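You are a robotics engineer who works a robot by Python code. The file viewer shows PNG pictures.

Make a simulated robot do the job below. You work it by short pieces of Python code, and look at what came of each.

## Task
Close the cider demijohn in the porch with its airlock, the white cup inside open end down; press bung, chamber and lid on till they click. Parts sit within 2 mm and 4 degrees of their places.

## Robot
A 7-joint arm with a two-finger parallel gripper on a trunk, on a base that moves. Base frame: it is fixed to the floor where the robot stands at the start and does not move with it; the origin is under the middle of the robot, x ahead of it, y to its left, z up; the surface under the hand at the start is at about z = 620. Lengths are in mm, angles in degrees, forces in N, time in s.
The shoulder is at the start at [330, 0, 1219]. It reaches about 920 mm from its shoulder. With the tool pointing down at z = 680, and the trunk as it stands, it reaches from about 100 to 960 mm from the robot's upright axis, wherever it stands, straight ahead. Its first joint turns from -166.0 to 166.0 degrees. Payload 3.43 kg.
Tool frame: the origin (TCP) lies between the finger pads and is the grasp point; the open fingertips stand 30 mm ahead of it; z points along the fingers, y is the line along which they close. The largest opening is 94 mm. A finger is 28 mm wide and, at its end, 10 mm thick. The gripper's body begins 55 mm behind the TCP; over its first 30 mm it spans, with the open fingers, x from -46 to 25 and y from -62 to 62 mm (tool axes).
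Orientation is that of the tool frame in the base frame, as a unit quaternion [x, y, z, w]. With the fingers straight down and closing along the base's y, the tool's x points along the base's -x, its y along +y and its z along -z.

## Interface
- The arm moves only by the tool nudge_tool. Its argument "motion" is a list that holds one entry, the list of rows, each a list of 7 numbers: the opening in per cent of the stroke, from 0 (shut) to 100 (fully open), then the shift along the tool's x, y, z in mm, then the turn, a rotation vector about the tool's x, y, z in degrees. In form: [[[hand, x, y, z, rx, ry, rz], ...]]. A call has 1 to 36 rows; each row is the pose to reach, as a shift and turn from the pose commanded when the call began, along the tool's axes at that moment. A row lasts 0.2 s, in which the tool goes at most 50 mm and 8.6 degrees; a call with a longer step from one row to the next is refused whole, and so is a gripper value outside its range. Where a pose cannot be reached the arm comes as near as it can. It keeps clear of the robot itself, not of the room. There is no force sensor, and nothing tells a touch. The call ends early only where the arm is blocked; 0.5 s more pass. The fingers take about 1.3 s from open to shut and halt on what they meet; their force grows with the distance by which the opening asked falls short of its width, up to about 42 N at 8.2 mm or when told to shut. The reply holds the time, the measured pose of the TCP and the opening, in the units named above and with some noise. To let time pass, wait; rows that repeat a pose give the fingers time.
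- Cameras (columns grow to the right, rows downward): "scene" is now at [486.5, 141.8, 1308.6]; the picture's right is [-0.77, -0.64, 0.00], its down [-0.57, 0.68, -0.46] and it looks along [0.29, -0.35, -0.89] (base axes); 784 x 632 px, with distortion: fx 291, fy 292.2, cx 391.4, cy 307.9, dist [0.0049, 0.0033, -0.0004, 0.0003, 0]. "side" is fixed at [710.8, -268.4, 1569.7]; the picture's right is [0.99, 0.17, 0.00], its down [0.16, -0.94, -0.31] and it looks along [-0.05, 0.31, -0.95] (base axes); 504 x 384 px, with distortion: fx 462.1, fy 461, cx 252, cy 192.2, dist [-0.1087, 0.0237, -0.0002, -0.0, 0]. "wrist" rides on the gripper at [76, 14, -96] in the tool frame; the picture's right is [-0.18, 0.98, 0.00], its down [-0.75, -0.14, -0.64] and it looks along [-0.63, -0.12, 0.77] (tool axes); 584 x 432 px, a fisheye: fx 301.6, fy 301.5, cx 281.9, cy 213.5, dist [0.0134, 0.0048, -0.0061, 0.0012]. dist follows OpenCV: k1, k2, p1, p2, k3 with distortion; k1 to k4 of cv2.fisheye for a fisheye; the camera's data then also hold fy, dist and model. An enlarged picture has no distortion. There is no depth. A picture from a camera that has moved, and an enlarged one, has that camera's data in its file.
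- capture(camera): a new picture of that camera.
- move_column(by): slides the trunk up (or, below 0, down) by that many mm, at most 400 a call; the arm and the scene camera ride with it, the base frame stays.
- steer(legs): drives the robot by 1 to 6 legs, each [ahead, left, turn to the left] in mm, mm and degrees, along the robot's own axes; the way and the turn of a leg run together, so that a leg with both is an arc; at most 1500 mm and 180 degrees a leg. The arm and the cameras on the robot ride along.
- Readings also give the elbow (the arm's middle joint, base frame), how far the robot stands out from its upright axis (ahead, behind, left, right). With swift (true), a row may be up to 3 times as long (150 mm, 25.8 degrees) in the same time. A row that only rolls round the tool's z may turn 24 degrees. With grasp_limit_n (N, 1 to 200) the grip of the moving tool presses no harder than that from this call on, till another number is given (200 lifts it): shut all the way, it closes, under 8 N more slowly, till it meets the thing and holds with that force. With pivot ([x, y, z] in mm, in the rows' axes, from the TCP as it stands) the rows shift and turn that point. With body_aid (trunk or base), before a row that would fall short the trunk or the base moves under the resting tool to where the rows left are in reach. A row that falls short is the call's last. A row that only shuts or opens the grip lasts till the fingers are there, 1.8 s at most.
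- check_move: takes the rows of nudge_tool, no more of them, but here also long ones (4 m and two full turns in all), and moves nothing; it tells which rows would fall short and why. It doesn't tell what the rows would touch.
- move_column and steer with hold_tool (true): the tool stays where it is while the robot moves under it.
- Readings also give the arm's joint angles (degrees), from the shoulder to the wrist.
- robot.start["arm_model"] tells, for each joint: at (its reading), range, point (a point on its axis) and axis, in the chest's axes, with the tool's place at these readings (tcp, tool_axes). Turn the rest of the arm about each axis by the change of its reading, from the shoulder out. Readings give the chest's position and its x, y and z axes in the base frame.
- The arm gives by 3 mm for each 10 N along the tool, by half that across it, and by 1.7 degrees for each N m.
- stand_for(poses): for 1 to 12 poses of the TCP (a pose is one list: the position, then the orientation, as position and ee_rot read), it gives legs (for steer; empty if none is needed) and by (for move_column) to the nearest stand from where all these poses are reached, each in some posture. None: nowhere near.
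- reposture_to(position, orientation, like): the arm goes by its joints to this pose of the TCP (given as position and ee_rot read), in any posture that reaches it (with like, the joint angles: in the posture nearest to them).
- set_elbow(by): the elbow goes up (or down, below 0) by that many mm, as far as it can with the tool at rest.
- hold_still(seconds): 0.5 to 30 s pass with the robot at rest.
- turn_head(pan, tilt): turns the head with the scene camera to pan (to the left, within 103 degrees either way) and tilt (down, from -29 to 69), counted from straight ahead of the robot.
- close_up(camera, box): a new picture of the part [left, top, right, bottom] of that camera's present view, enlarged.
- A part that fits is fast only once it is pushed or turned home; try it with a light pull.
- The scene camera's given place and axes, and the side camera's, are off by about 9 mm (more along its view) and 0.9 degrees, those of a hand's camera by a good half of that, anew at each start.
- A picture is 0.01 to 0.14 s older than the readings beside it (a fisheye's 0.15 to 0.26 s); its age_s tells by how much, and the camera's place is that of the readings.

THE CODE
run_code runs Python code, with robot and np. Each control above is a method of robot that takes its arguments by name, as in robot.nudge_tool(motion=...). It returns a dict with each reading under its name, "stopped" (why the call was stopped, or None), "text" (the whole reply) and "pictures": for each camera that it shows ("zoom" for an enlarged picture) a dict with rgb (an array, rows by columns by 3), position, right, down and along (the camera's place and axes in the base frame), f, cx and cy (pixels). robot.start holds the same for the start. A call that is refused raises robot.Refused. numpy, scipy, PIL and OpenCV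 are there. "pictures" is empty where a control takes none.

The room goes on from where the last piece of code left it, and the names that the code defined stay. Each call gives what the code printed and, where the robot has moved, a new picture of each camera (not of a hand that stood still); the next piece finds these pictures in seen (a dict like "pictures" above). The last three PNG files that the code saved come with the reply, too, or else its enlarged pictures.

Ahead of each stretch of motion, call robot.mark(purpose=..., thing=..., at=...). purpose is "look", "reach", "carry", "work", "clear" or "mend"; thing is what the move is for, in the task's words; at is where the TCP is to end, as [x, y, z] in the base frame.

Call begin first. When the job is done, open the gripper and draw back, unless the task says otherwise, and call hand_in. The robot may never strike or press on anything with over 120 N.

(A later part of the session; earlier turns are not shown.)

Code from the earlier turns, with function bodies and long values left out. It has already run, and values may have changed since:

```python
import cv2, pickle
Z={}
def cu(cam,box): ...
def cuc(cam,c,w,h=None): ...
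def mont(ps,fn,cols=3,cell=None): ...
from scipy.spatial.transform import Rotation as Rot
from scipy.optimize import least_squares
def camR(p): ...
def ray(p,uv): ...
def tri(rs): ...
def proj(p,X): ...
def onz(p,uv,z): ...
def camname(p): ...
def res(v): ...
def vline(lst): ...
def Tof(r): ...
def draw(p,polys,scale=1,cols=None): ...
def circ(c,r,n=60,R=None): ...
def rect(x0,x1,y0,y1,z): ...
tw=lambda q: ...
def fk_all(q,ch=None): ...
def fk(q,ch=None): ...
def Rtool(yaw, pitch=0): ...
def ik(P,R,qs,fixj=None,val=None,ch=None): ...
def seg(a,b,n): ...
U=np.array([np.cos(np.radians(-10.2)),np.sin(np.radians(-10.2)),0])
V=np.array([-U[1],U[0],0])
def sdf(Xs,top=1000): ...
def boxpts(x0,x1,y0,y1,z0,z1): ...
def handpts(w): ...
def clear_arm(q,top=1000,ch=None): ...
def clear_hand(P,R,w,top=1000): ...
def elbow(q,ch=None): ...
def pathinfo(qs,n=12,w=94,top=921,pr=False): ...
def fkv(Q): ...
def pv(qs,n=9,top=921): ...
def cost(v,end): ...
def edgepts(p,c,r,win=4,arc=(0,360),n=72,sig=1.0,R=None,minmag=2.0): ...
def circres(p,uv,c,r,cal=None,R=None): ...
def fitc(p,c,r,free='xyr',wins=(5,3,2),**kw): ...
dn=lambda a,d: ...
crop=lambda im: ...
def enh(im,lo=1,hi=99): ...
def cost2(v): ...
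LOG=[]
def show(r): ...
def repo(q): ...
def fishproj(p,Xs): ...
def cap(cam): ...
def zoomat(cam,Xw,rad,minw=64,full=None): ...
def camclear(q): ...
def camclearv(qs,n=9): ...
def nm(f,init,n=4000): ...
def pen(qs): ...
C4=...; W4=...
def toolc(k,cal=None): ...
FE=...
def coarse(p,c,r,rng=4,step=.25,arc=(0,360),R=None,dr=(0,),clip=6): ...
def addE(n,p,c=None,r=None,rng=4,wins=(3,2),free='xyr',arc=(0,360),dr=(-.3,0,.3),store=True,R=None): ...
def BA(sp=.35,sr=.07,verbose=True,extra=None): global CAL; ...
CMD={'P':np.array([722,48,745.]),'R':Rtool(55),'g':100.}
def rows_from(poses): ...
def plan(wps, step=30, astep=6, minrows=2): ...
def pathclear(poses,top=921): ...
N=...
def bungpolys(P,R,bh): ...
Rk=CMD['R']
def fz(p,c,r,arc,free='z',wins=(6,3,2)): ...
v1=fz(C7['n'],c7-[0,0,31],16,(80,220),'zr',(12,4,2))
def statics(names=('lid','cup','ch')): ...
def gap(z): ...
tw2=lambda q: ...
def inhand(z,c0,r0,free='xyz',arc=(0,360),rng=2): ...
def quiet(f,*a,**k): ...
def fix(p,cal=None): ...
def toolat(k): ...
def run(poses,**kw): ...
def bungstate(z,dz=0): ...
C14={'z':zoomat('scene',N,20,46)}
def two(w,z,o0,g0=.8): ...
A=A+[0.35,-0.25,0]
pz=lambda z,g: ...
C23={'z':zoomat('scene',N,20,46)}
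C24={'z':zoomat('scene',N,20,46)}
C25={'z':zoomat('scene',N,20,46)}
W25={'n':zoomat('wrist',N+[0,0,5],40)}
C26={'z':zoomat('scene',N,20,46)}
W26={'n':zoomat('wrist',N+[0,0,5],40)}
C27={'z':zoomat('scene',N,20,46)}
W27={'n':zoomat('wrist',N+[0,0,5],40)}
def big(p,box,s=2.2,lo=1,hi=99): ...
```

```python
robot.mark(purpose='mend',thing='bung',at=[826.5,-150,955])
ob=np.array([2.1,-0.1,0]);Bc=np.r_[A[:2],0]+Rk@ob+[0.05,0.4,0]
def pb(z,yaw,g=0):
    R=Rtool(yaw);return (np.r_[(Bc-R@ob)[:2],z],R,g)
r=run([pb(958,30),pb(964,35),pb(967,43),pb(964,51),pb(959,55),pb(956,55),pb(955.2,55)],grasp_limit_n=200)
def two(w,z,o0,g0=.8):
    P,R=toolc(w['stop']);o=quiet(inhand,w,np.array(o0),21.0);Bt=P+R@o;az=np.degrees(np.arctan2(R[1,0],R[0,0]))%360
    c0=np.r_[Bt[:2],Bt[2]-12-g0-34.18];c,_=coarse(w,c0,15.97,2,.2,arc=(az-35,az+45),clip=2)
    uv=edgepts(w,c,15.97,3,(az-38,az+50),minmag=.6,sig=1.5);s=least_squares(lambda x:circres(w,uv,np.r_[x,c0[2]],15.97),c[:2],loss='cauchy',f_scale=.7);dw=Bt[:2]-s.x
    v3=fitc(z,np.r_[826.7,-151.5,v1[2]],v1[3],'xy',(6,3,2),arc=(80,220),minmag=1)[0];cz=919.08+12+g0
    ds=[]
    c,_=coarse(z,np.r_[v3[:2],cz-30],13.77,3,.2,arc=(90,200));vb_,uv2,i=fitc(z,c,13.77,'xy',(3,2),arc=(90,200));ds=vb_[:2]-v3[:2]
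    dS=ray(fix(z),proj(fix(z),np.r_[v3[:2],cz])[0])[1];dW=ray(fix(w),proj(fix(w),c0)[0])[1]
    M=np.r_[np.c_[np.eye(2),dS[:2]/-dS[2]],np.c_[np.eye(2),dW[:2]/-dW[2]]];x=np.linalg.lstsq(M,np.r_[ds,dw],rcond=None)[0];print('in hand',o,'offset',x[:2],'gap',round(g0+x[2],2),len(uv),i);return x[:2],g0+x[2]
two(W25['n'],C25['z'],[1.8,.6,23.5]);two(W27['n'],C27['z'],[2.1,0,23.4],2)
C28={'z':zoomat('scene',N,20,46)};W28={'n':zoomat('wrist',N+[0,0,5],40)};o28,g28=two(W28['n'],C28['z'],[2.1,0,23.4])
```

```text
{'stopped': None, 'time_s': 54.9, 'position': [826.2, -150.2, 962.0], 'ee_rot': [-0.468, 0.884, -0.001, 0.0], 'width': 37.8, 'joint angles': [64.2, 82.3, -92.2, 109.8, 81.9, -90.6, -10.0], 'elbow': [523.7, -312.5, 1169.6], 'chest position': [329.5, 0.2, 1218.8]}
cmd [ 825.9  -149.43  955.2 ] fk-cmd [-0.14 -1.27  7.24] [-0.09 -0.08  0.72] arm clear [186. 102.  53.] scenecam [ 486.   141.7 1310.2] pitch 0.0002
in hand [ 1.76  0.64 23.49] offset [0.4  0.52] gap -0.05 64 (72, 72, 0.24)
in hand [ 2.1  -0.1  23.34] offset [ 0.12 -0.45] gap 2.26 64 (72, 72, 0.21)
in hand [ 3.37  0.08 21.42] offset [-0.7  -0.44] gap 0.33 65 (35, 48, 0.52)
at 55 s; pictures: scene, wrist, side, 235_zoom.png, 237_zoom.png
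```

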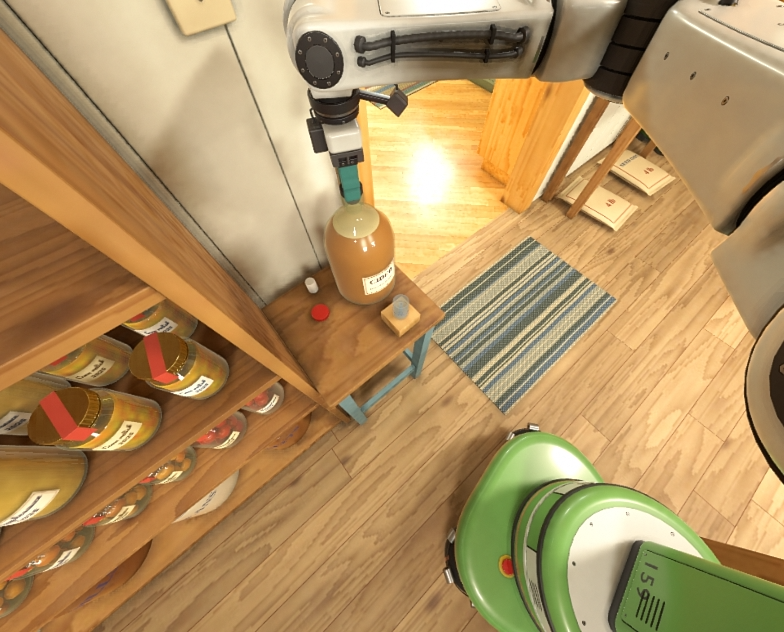

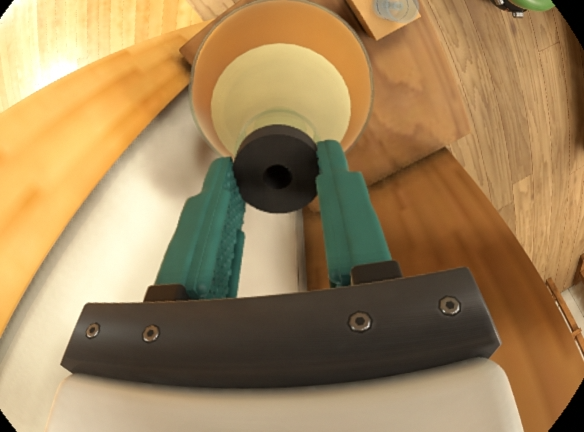

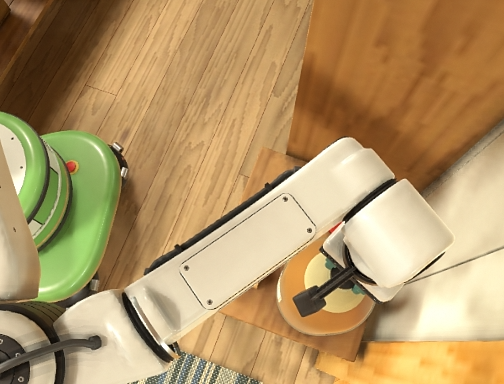

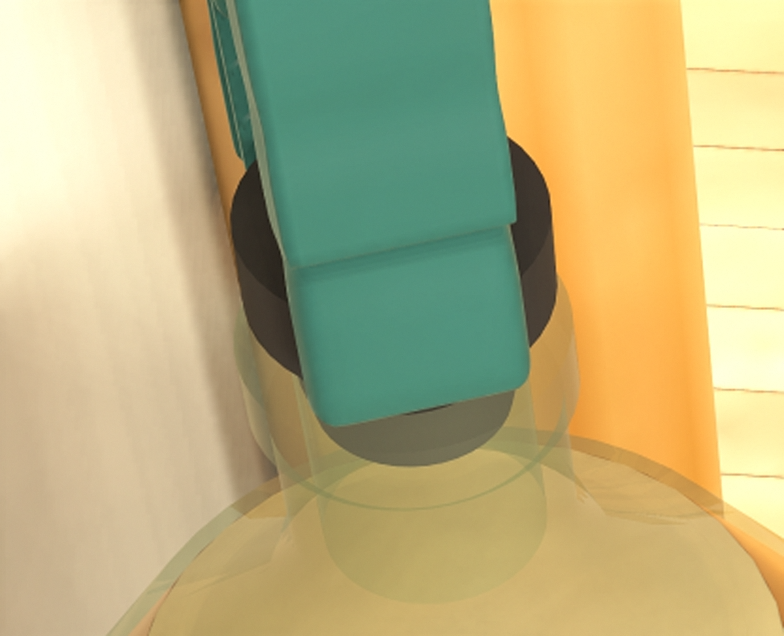

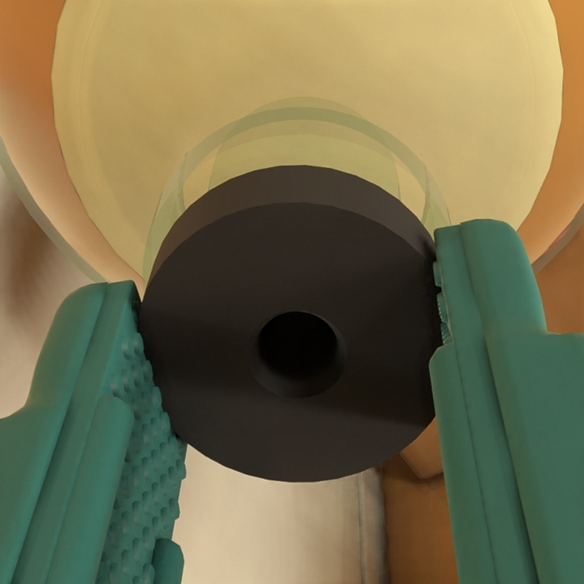

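```python
def fit5(z,o0,r0=21.0):
    P,R=toolc(z['stop']);x=np.r_[o0,0,0]
    for w in(5,3,2):
        Rl=lambda x:R@Rot.from_rotvec(np.radians([x[3],x[4],0])).as_matrix()
        uv=edgepts(z,P+R@x[:3],r0,w,R=Rl(x),n=120)
        c2=P+R@x[:3]+Rl(x)[:,2]*12;uv2=edgepts(z,c2,r0,w+2,arc=(-50,50),R=Rl(x),n=30)
        f=lambda x:np.r_[circres(z,uv,P+R@x[:3],r0,R=Rl(x)),circres(z,uv2,P+R@x[:3]+Rl(x)[:,2]*12.07,r0,R=Rl(x))]
        s=least_squares(f,x,loss='cauchy',f_scale=.7);x=s.x
    print('in hand xyz, tilt',x,np.median(abs(s.fun)).round(2));return x
fit5(W27['n'],[2.1,-.1,23.3]);fit5(W28['n'],[3.0,0,22])
r=run([pb(959,55),pb(962,55),pb(962,55,54)])
C29={'z':zoomat('scene',N,20,46)};W29={'n':zoomat('wrist',N+[0,0,5],40)}
mont([C28['z']['rgb'][50:550,150:650],C29['z']['rgb'][50:550,150:650],W29['n']['rgb'][40:540,40:540]],'a.png',3)
```

```text
in hand xyz, tilt [ 2.08 -0.1  23.36  0.13 -0.11] 0.21
in hand xyz, tilt [ 2.14 -0.16 23.6  -0.06 -2.25] 0.13
{'stopped': None, 'time_s': 56.0, 'position': [825.5, -148.9, 961.5], 'ee_rot': [-0.461, 0.888, -0.001, 0.001], 'width': 50.8, 'joint angles': [64.2, 82.2, -92.2, 110.2, 81.7, -90.6, -8.8], 'elbow': [522.9, -313.9, 1170.1], 'chest position': [330.0, 0.2, 1218.5]}
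cmd [ 825.9  -149.43  962.  ] fk-cmd [-0.41  0.94 -0.23] [-0.1  -0.2  -0.08] arm clear [184. 103.  52.] scenecam [ 486.5  141.7 1309.8] pitch -0.0002
at 56 s; pictures: scene, wrist, side, a.png
```

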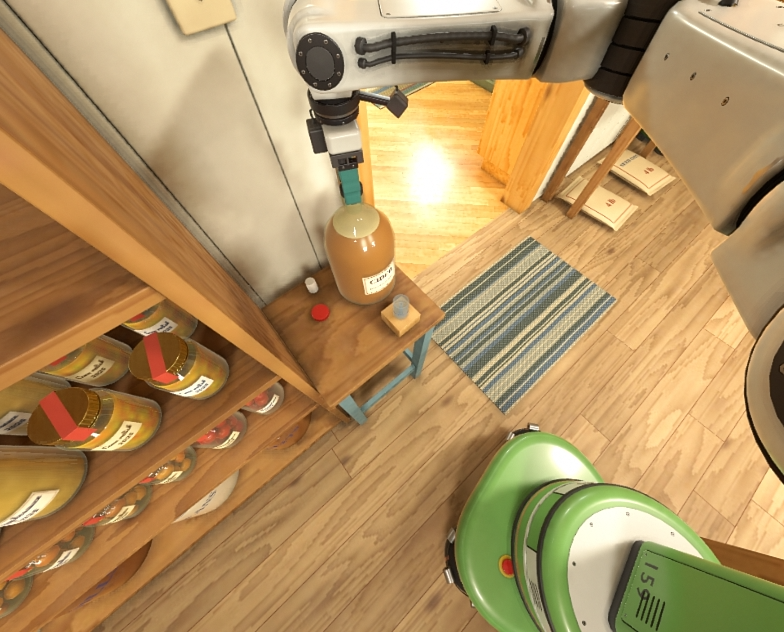

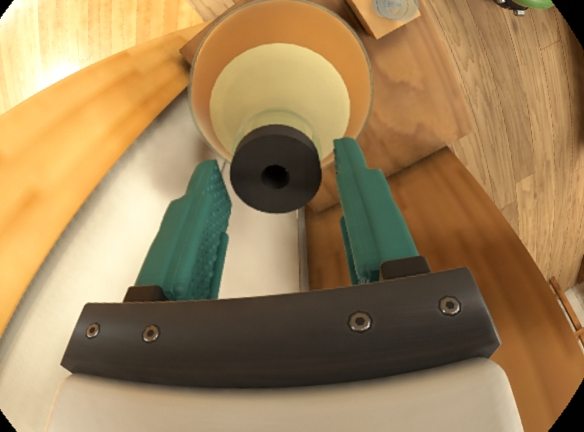

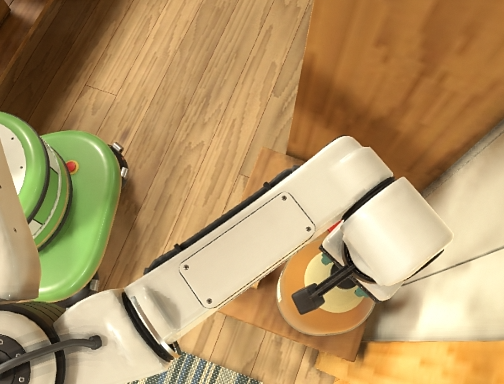

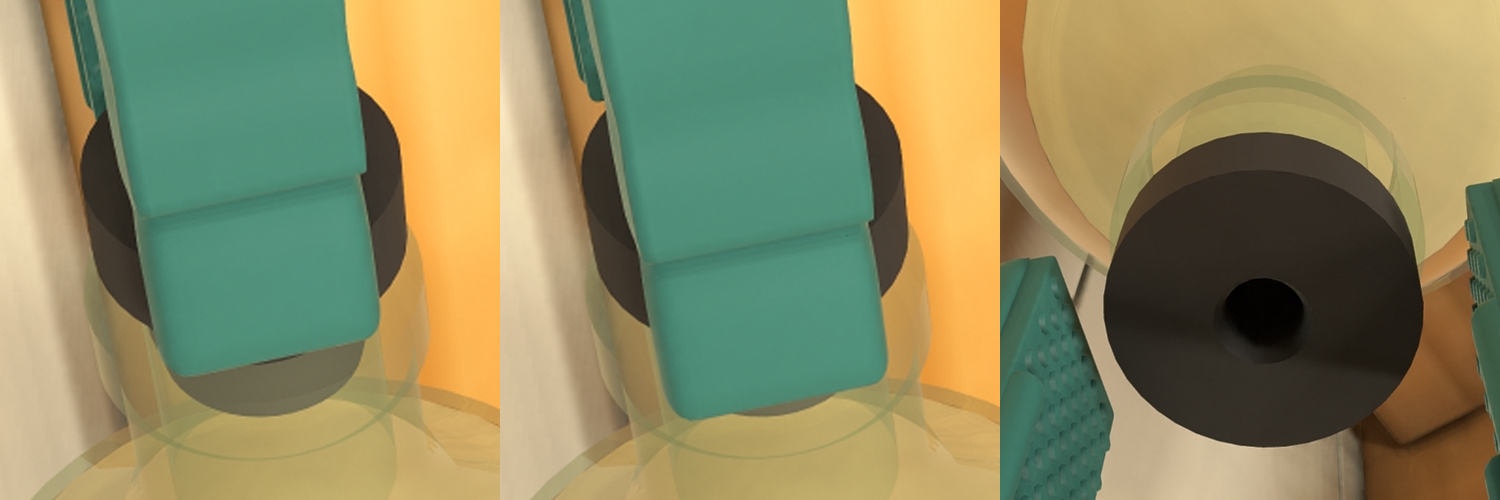

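```python
x29=fit5(W29['n'],[2.1,-1.3,23.6]);k=W29['n']['stop'];P,R=toolc(k)
def joint(w,z,x0,g0,plug=True):
    # pose of the bung against the neck from both cameras
    P,R=toolc(w['stop']);Rl=R@Rot.from_rotvec(np.radians([x0[3],x0[4],0])).as_matrix();Bt=P+R@x0[:3];ax=Rl[:,2];az=np.degrees(np.arctan2(R[1,0],R[0,0]))%360
    c0=np.r_[Bt[:2],Bt[2]-12-g0-34.18];c,_=coarse(w,c0,15.97,2,.2,arc=(az-35,az+45),clip=2)
    uv=edgepts(w,c,15.97,3,(az-38,az+50),minmag=.6,sig=1.5);s=least_squares(lambda x:circres(w,uv,np.r_[x,c0[2]],15.97),c[:2],loss='cauchy',f_scale=.7);dw=Bt[:2]-s.x
    v3=fitc(z,np.r_[826.7,-151.5,v1[2]],v1[3],'xy',(6,3,2),arc=(80,220),minmag=1)[0];cz=919.08+12+g0
    Ru=Rot.align_vectors([-ax],[[0,0,1]])[0].as_matrix();c=np.r_[v3[:2],cz]
    for ww in(8,4,2):
        uv2=np.r_[edgepts(z,c,21,ww,(15,75),R=Ru,n=30),edgepts(z,c,21,ww,(215,275),R=Ru,n=30)]
        s2=least_squares(lambda x:circres(z,uv2,np.r_[x,cz],21,R=Ru),c[:2],loss='cauchy',f_scale=.7);c=np.r_[s2.x,cz]
    ds=c[:2]-v3[:2]
    dS=ray(fix(z),proj(fix(z),np.r_[v3[:2],cz])[0])[1];dW=ray(fix(w),proj(fix(w),c0)[0])[1]
    M=np.r_[np.c_[np.eye(2),dS[:2]/-dS[2]],np.c_[np.eye(2),dW[:2]/-dW[2]]];x=np.linalg.lstsq(M,np.r_[ds,dw],rcond=None)[0];g=g0+x[2]
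    print('top offset',x[:2],'gap',round(g,2),'offset at rim',x[:2]+ax[:2]*(12+g),'axis down',ax*57.3,np.median(abs(s2.fun)).round(2))
joint(W29['n'],C29['z'],x29,6.5);joint(W28['n'],C28['z'],np.array([2.14,-0.16,23.6,-0.06,-2.25]),6.5)
```

```text
in hand xyz, tilt [ 2.61 -1.03 22.99  0.08 -1.8 ] 0.18
top offset [-0.64 -0.67] gap 6.81 offset at rim [-0.21 -0.23] axis down [  1.31   1.33 -57.27] 0.22
top offset [-0.65 -0.79] gap 7.12 offset at rim [-0.21 -0.19] axis down [  1.3    1.8  -57.26] 0.23
at 56 s; pictures: none, as the robot has not moved
```

```python
robot.mark(purpose='work',thing='bung',at=[825.8,-151.4,955])
A=np.array([825.8,-151.4,0]);Rk=Rtool(55)
r=run([pz(962,54),pz(962,0)]+[pz(z,0) for z in (959,956,953,951,951)])
C30={'z':zoomat('scene',N,20,46)};W30={'n':zoomat('wrist',N+[0,0,5],40)}
x30=fit5(W30['n'],[.7,0,23]);g0=6.5 if r['position'][2]>959 else .5;joint(W30['n'],C30['z'],x30,g0)
mont([C29['z']['rgb'][50:550,150:650],C30['z']['rgb'][50:550,150:650],W30['n']['rgb'][40:540,40:540]],'a.png',3)
```

```text
{'stopped': None, 'time_s': 57.7, 'position': [825.3, -150.2, 958.2], 'ee_rot': [-0.461, 0.887, 0.0, 0.0], 'width': 38.2, 'joint angles': [64.4, 81.7, -92.2, 109.7, 81.5, -90.6, -9.5], 'elbow': [524.1, -314.3, 1164.6], 'chest position': [329.4, 0.5, 1218.9]}
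cmd [ 825.8 -151.4  951. ] fk-cmd [-0.63 -0.07  8.29] [ 0.15 -0.1  -0.07] arm clear [187. 102.  49.] scenecam [ 485.8  142.  1310.3] pitch 0.0003
in hand xyz, tilt [ 0.84 -0.18 22.93 -0.65 -1.07] 0.19
top offset [0.62 0.15] gap -0.74 offset at rim [0.65 0.43] axis down [  0.18   1.4  -57.28] 0.44
at 58 s; pictures: scene, wrist, side, a.png
```

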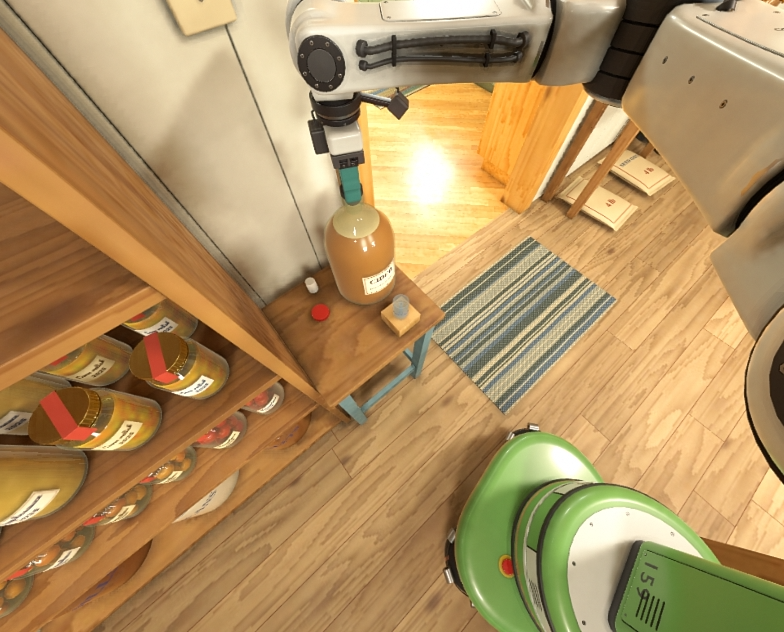

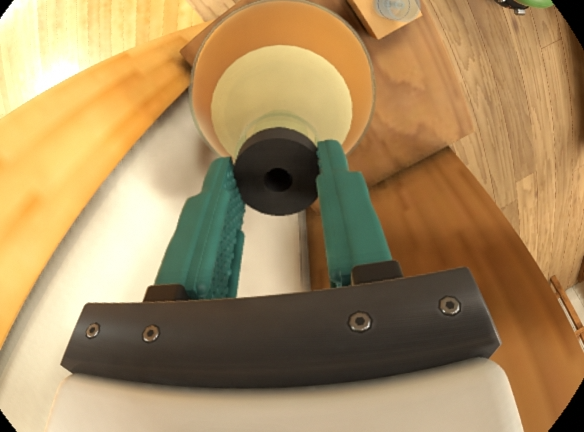

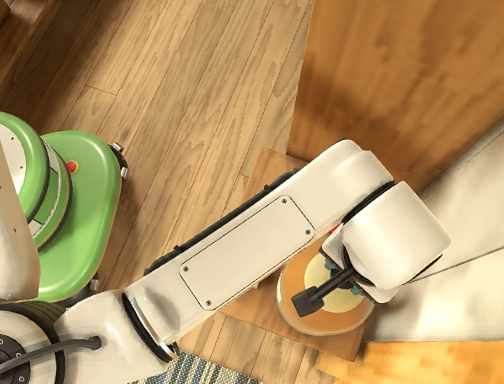

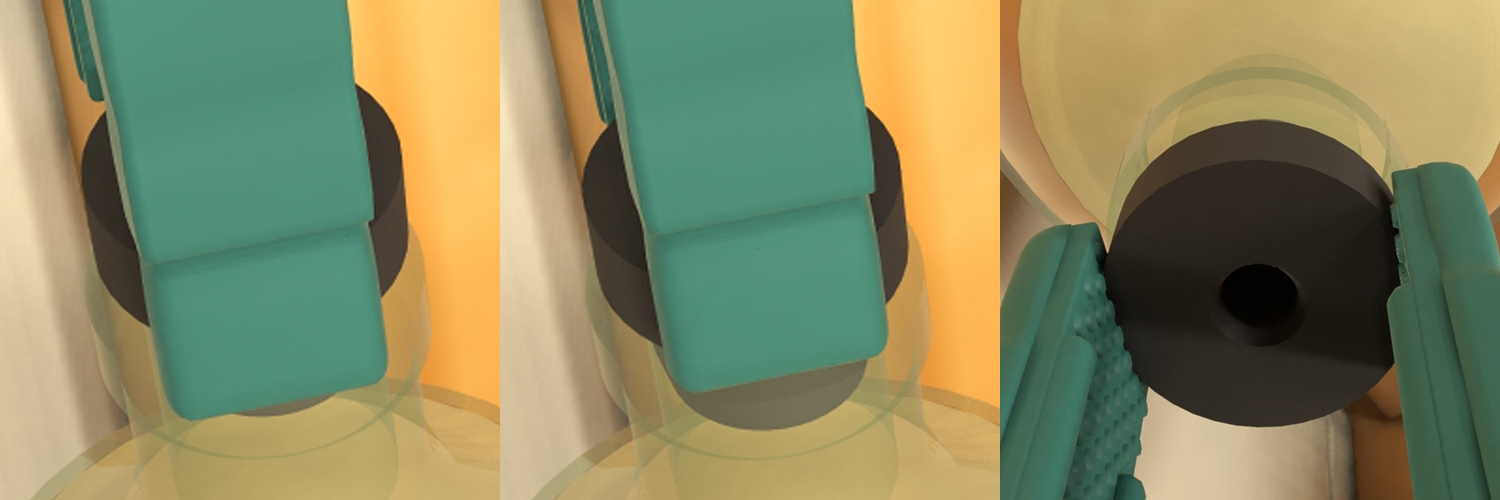

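```python
joint(W30['n'],C30['z'],x30,4)
r=run([pz(z,0) for z in (949,947,945,944,944)])
C31={'z':zoomat('scene',N,20,46)};W31={'n':zoomat('wrist',N+[0,0,5],40)}
x31=fit5(W31['n'],[.8,0,23]);g0=max(.3,toolc(len(LOG))[0][2]-955);joint(W31['n'],C31['z'],x31,g0)
mont([C30['z']['rgb'][50:550,150:650],C31['z']['rgb'][50:550,150:650],W31['n']['rgb'][40:540,40:540]],'a.png',3)
```

```text
top offset [-0.01 -0.71] gap 4.42 offset at rim [ 0.05 -0.31] axis down [  0.18   1.4  -57.28] 0.3
{'stopped': None, 'time_s': 58.8, 'position': [827.1, -150.1, 954.4], 'ee_rot': [-0.462, 0.887, -0.004, 0.001], 'width': 38.2, 'joint angles': [64.3, 81.4, -92.7, 109.8, 80.6, -90.3, -9.4], 'elbow': [525.4, -312.9, 1163.6], 'chest position': [329.3, 0.4, 1218.8]}
cmd [ 825.8 -151.4  944. ] fk-cmd [-0.08  0.69 11.39] [-0.2  -0.4   0.09] arm clear [186. 103.  45.] scenecam [ 485.7  141.9 1310.3] pitch 0.0005
in hand xyz, tilt [ 0.81 -0.18 22.92 -0.73 -0.64] 0.23
top offset [-0.09 -0.29] gap 0.29 offset at rim [-0.05 -0.13] axis down [  0.17   0.74 -57.29] 0.25
at 59 s; pictures: scene, wrist, side, a.png
```

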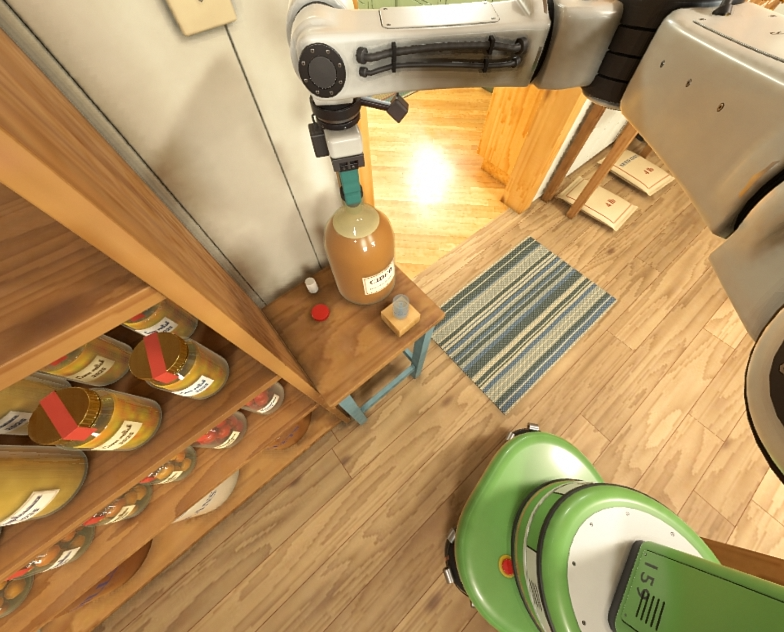

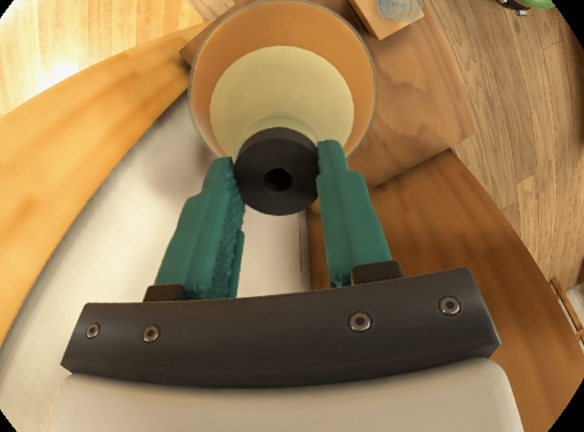

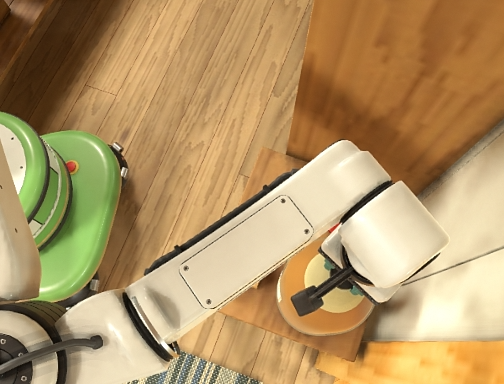

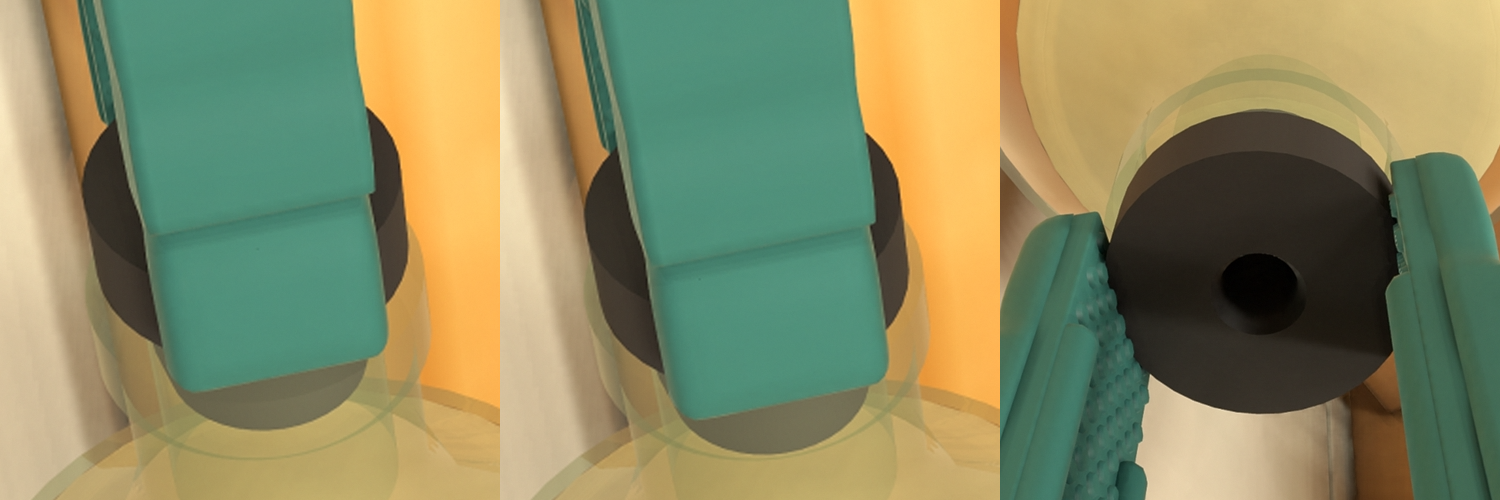

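```python
r=run([pz(z,0) for z in (942,941,941,945,950,954,956,957,957)])
C32={'z':zoomat('scene',N,20,46)};W32={'n':zoomat('wrist',N+[0,0,5],40)}
x32=fit5(W32['n'],[.8,0,23]);g0=max(.3,toolc(len(LOG))[0][2]-955);joint(W32['n'],C32['z'],x32,g0)
mont([C31['z']['rgb'][50:550,150:650],C32['z']['rgb'][50:550,150:650],W32['n']['rgb'][40:540,40:540]],'a.png',3)
```

```text
{'stopped': None, 'time_s': 60.7, 'position': [827.2, -150.0, 954.2], 'ee_rot': [-0.464, 0.886, -0.002, 0.002], 'width': 38.1, 'joint angles': [64.4, 81.3, -92.5, 109.9, 80.8, -90.5, -9.6], 'elbow': [522.1, -316.4, 1163.0], 'chest position': [329.6, 0.1, 1219.4]}
cmd [ 825.8 -151.4  957. ] fk-cmd [-0.2   0.93 -2.32] [-0.01 -0.21  0.25] arm clear [186. 103.  46.] scenecam [ 486.8  141.7 1309.5] pitch -0.0004
in hand xyz, tilt [ 0.85 -0.16 22.77 -0.56 -0.23] 0.17
top offset [ 0.04 -0.19] gap 0.18 offset at rim [ 0.01 -0.09] axis down [ -0.12   0.5  -57.3 ] 0.27
at 61 s; pictures: scene, wrist, side, a.png
```

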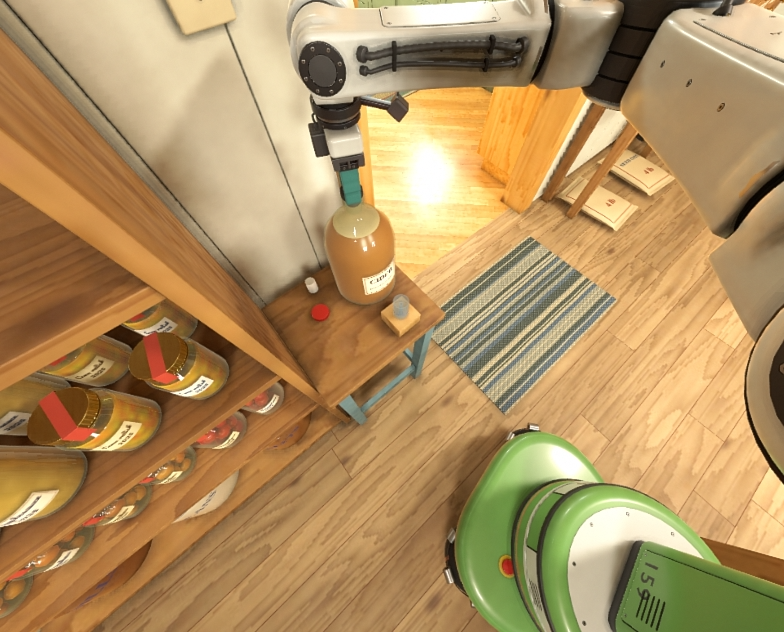

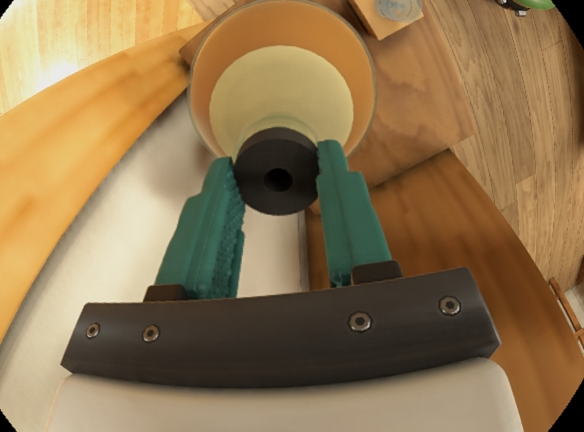

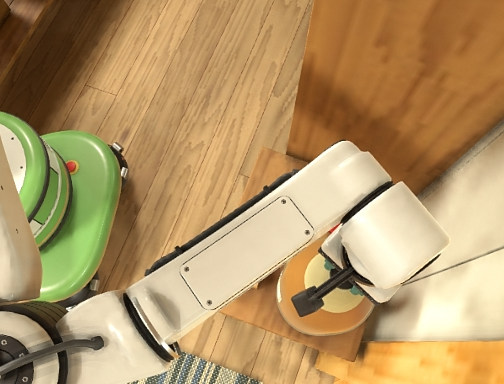

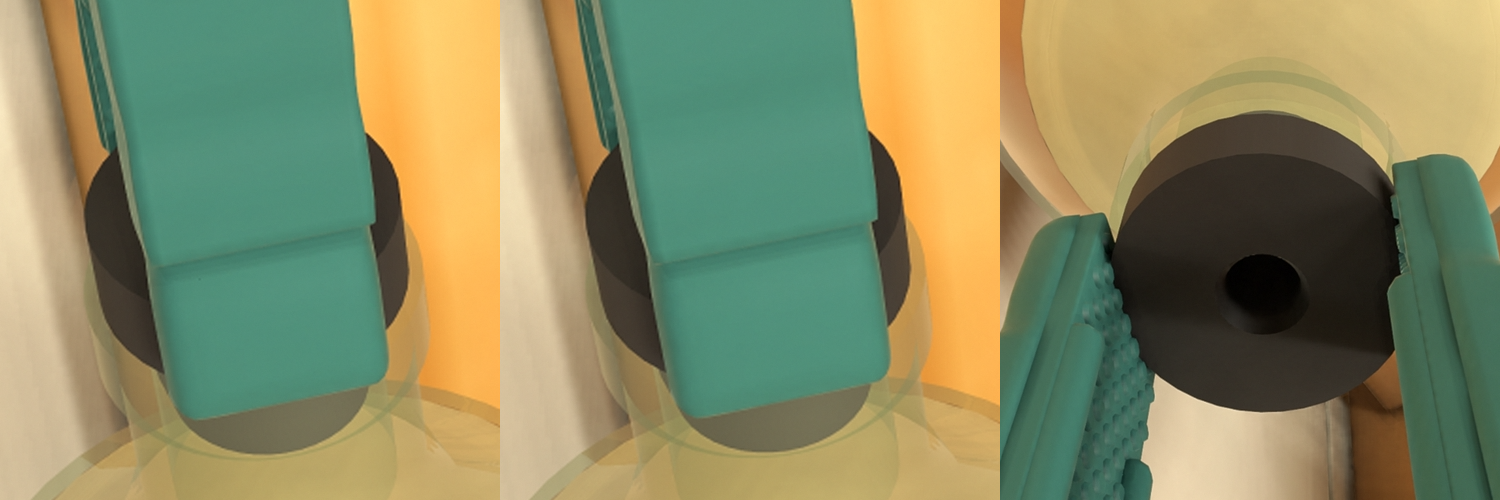

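```python
DJ=np.array([826.7,-151.5])
Cd=zoomat('scene',np.r_[DJ,770],170,130)
prof=[(85,622),(85,700),(85,790),(85,810),(78,832),(62,855),(40,872),(21,885)]
Cc=zoomat('scene',FE['ch'][:3]-[0,0,35],50,56)
h=FE['ch'][:3]
im1=draw(Cd,[circ(np.r_[DJ,z],rr) for rr,z in prof],1.3);im2=draw(Cc,[circ(h,19),circ(h,16.5),circ(dn(h,60),19),circ(dn(h,13),5.3),circ(dn(h,60),5.3)],1.3)
im3=draw(Z['side0'],[circ(np.r_[DJ,z],rr) for rr,z in prof],2.1)
mont([im1,im2,im3,cv2.resize(enh(Cc['rgb'][100:500,200:600]),None,fx=2,fy=2,interpolation=cv2.INTER_CUBIC)],'a.png',2)
```

```text
at 61 s; pictures: none, as the robot has not moved
```

View /workdir/runs/start0/a.png

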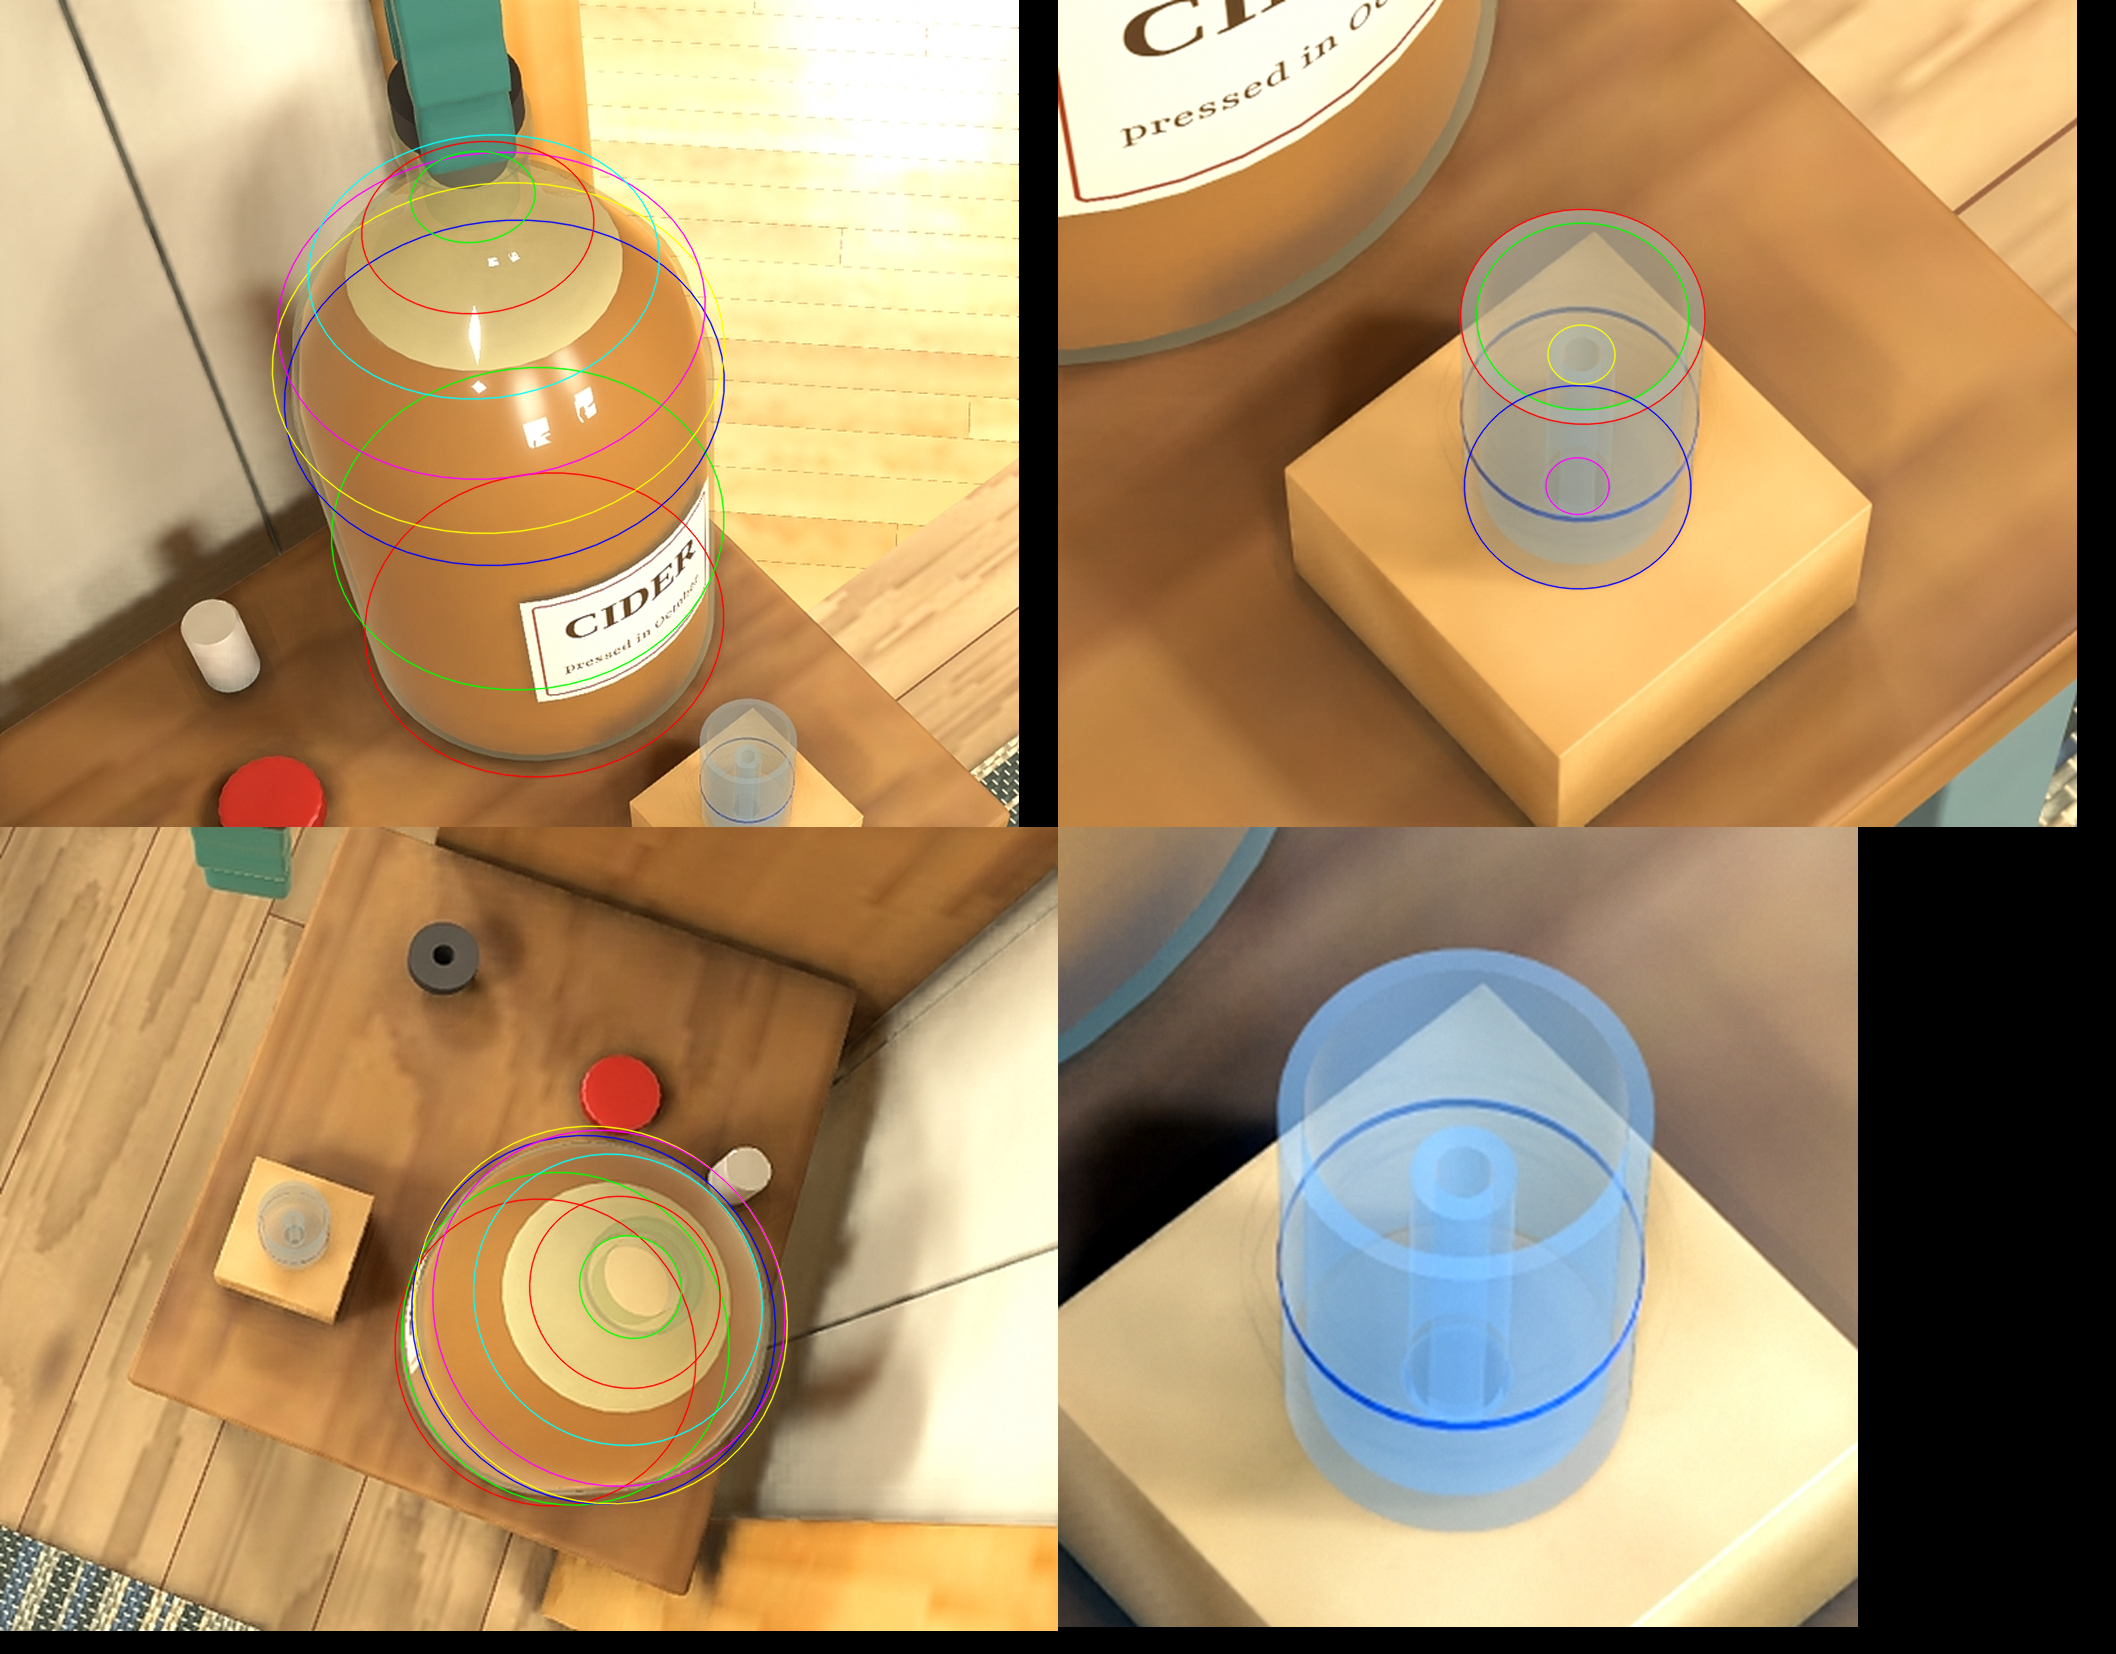

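```python
def sdf(Xs,top=1000):
    u=Xs@U;v=Xs@V;du=682-u;dv=272-v
    sh=np.where((du>0)&(dv>0),np.hypot(du,dv),np.maximum(du,dv));wall=988-u
    r=np.linalg.norm(Xs[:,:2]-DJ,axis=1)
    prof=np.array([[83,620],[83,800],[74,830],[52,860],[24,885],[24,top],[0,top]],float)
    Q=np.c_[r,Xs[:,2]];dj=np.full(len(Xs),1e9)
    for a,b_ in zip(prof[:-1],prof[1:]):
        t=np.clip(((Q-a)@(b_-a))/((b_-a)@(b_-a)),0,1);dj=np.minimum(dj,np.linalg.norm(Q-a-t[:,None]*(b_-a),axis=1))
    ins=(r<np.interp(Xs[:,2],prof[1:-1,1],prof[1:-1,0]))&(Xs[:,2]<top);return sh,wall,np.where(ins,-dj,dj)
robot.mark(purpose='clear',thing='bung',at=[825.8,-151.4,975])
YC=35;Rc_=Rtool(YC)
Hc=np.array([677.2,-119.6,772.])
ps=plan([(np.array([825.8,-151.4,955.]),Rk,0)],minrows=1)[-1:]+[(np.array([825.8,-151.4,955.]),Rk,58)]
old=dict(CMD);CMD.update(P=ps[-1][0],g=58)
ps2=plan([(np.array([822,-150.5,976.]),Rk,58),(np.array([765,-138,975.]),Rtool(49),58),(np.array([690,-121,890.]),Rtool(39),60),(Hc,Rc_,60)],step=36);CMD.update(old)
print(len(ps2),[clear_hand(P,R,g*.94,932)[2].round() for P,R,g in ps2]);print(robot.check_move(motion=[rows_from(ps+ps2)])['text'])
r=run(ps)
robot.mark(purpose='reach',thing='chamber',at=[677.7,-119.5,723])
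r=run(ps2)
k=len(LOG);Wc1=zoomat('wrist',h-[0,0,15],45);Cb=zoomat('scene',N+[0,0,8],25,50);Cc1=zoomat('scene',h-[0,0,35],50,56)
ims=[];v,uv=addE('ch',Wc1,rng=3,store=True);P,R=toolc(k);print('in tool',(v[:3]-P)@R,'cmd frame',CMD['P']+CMD['R']@((v[:3]-P)@R))
mont([draw(Wc1,[circ(v[:3],19),circ(v[:3],16.5),circ(dn(v[:3],60),19)]),draw(Cb,[circ(N+[0,0,12],21),circ(N+[0,0,12],6.5)])],'a.png',2)
```

```text
11 [np.float64(12.0), np.float64(14.0), np.float64(13.0), np.float64(28.0), np.float64(50.0), np.float64(43.0), np.float64(33.0), np.float64(29.0), np.float64(30.0), np.float64(29.0), np.float64(26.0)]
every row is in reach
{'stopped': None, 'time_s': 61.6, 'position': [824.9, -153.6, 955.2], 'ee_rot': [-0.46, 0.888, -0.002, 0.002], 'width': 54.2, 'joint angles': [64.6, 82.5, -92.9, 110.0, 81.8, -89.8, -9.2], 'elbow': [523.2, -316.7, 1167.8], 'chest position': [329.8, -0.7, 1216.0]}
cmd [ 825.8 -151.4  955. ] fk-cmd [-1.1  -1.41  0.22] [-0.05 -0.17 -0.21] arm clear [188. 103.  49.] scenecam [ 486.6  141.3 1306.3] pitch -0.0002
{'stopped': None, 'time_s': 64.2, 'position': [676.1, -117.5, 771.4], 'ee_rot': [-0.302, 0.953, 0.001, 0.0], 'width': 56.1, 'joint angles': [81.8, 65.2, -120.9, 125.4, 52.0, -82.1, 18.0], 'elbow': [409.0, -321.8, 1042.6], 'chest position': [329.5, 0.1, 1217.1]}
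cmd [ 677.2 -119.6  772. ] fk-cmd [-0.72  1.46 -0.31] [0.13 0.09 0.27] arm clear [194. 254.  68.] scenecam [ 486.5  141.6 1307.9] pitch -0.0002
ch wrist 34 [ 675.77 -119.47  719.35   18.79] (67, 70, 0.22)
in tool [ 1.35 -0.83 52.34] cmd frame [ 676.57 -121.05  719.66]
at 64 s; pictures: scene, wrist, side, a.png
```

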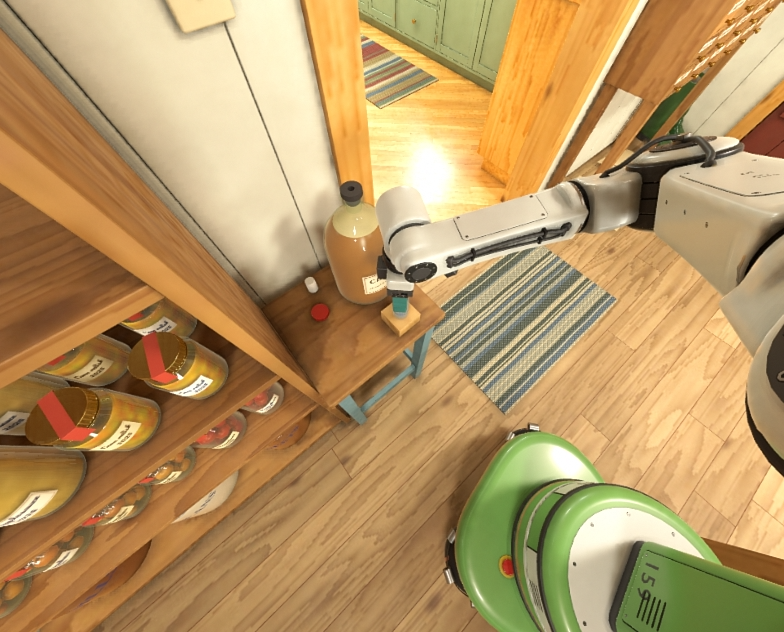

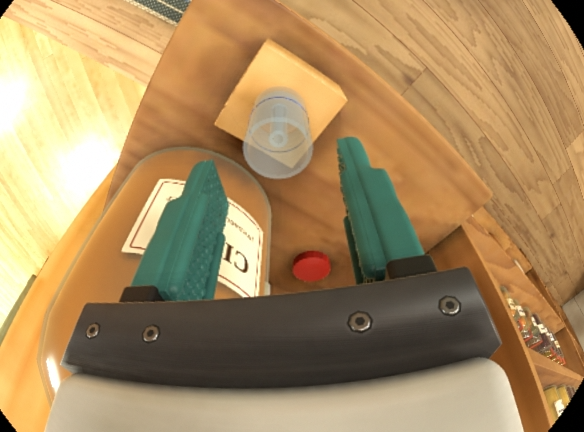

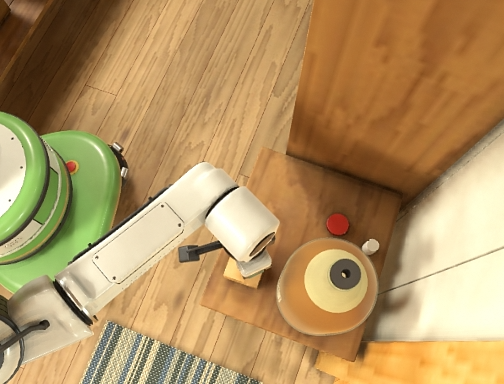

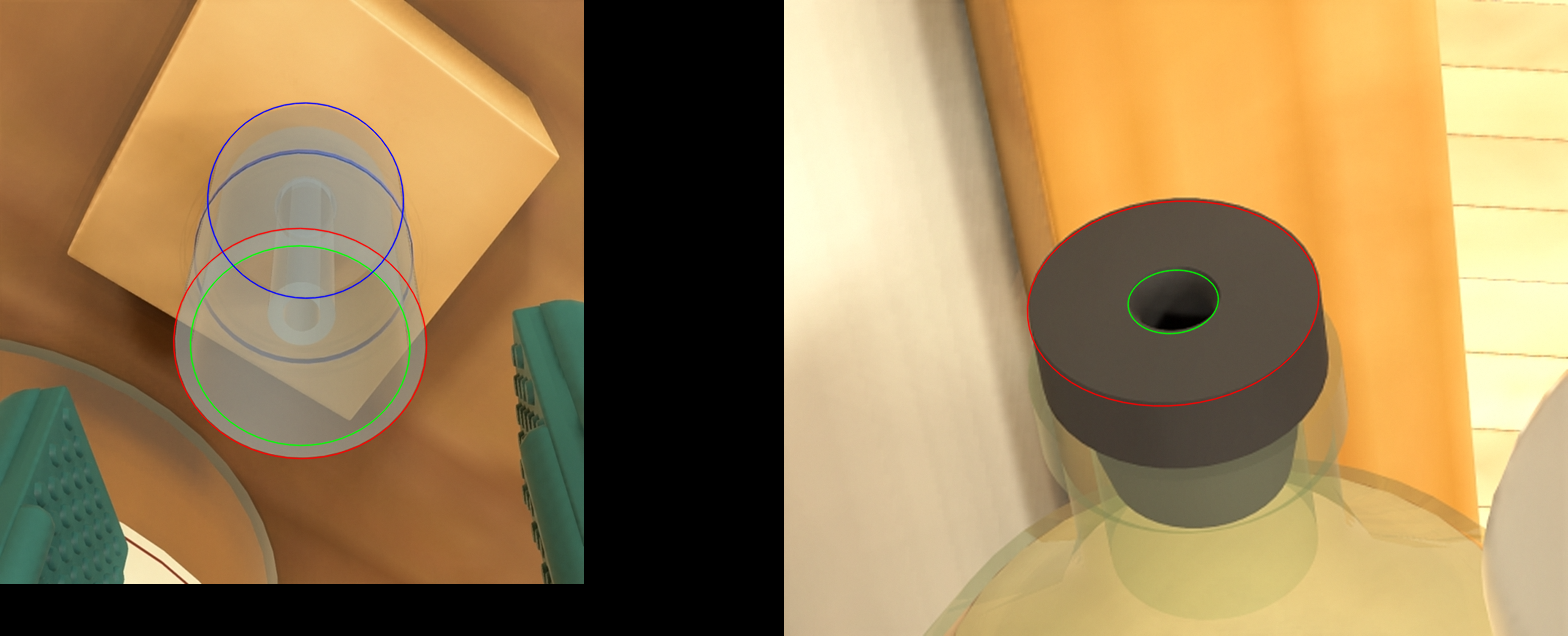

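```python
o=inhand(Wc1,np.array([.5,-1,54]),19.0);Pc=P+R@o;print(Pc)
Sb=zoomat('side',N+[0,0,12],30,60)
G=np.r_[Pc[:2],Pc[2]+3.3]
ps=plan([(G+[0,0,30],Rc_,58),(G,Rc_,55)],step=18)
r=run(ps)
Wc2=zoomat('wrist',Pc-[0,0,15],45);o=inhand(Wc2,np.array([0,0,3.3]),19.0)
```

```text
in hand [ 0.52 -1.03 53.97] 19.0 (67, 70, 0.23)
[ 676.56 -119.15  717.72]
{'stopped': None, 'time_s': 65.6, 'position': [676.3, -119.3, 721.7], 'ee_rot': [-0.302, 0.953, 0.002, -0.003], 'width': 51.3, 'joint angles': [81.1, 61.9, -125.3, 118.5, 47.9, -77.2, 16.3], 'elbow': [411.5, -310.2, 1023.7], 'chest position': [329.5, 0.0, 1217.6]}
cmd [ 676.56 -119.15  721.02] fk-cmd [-0.26  0.02  0.2 ] [0.13 0.27 0.17] arm clear [193. 254.  41.] scenecam [ 486.5  141.6 1308.4] pitch -0.0002
in hand [-0.09 -1.7   2.02] 19.0 (68, 70, 0.18)
at 66 s; pictures: scene, wrist, side, 284_zoom.png, 288_zoom.png
```

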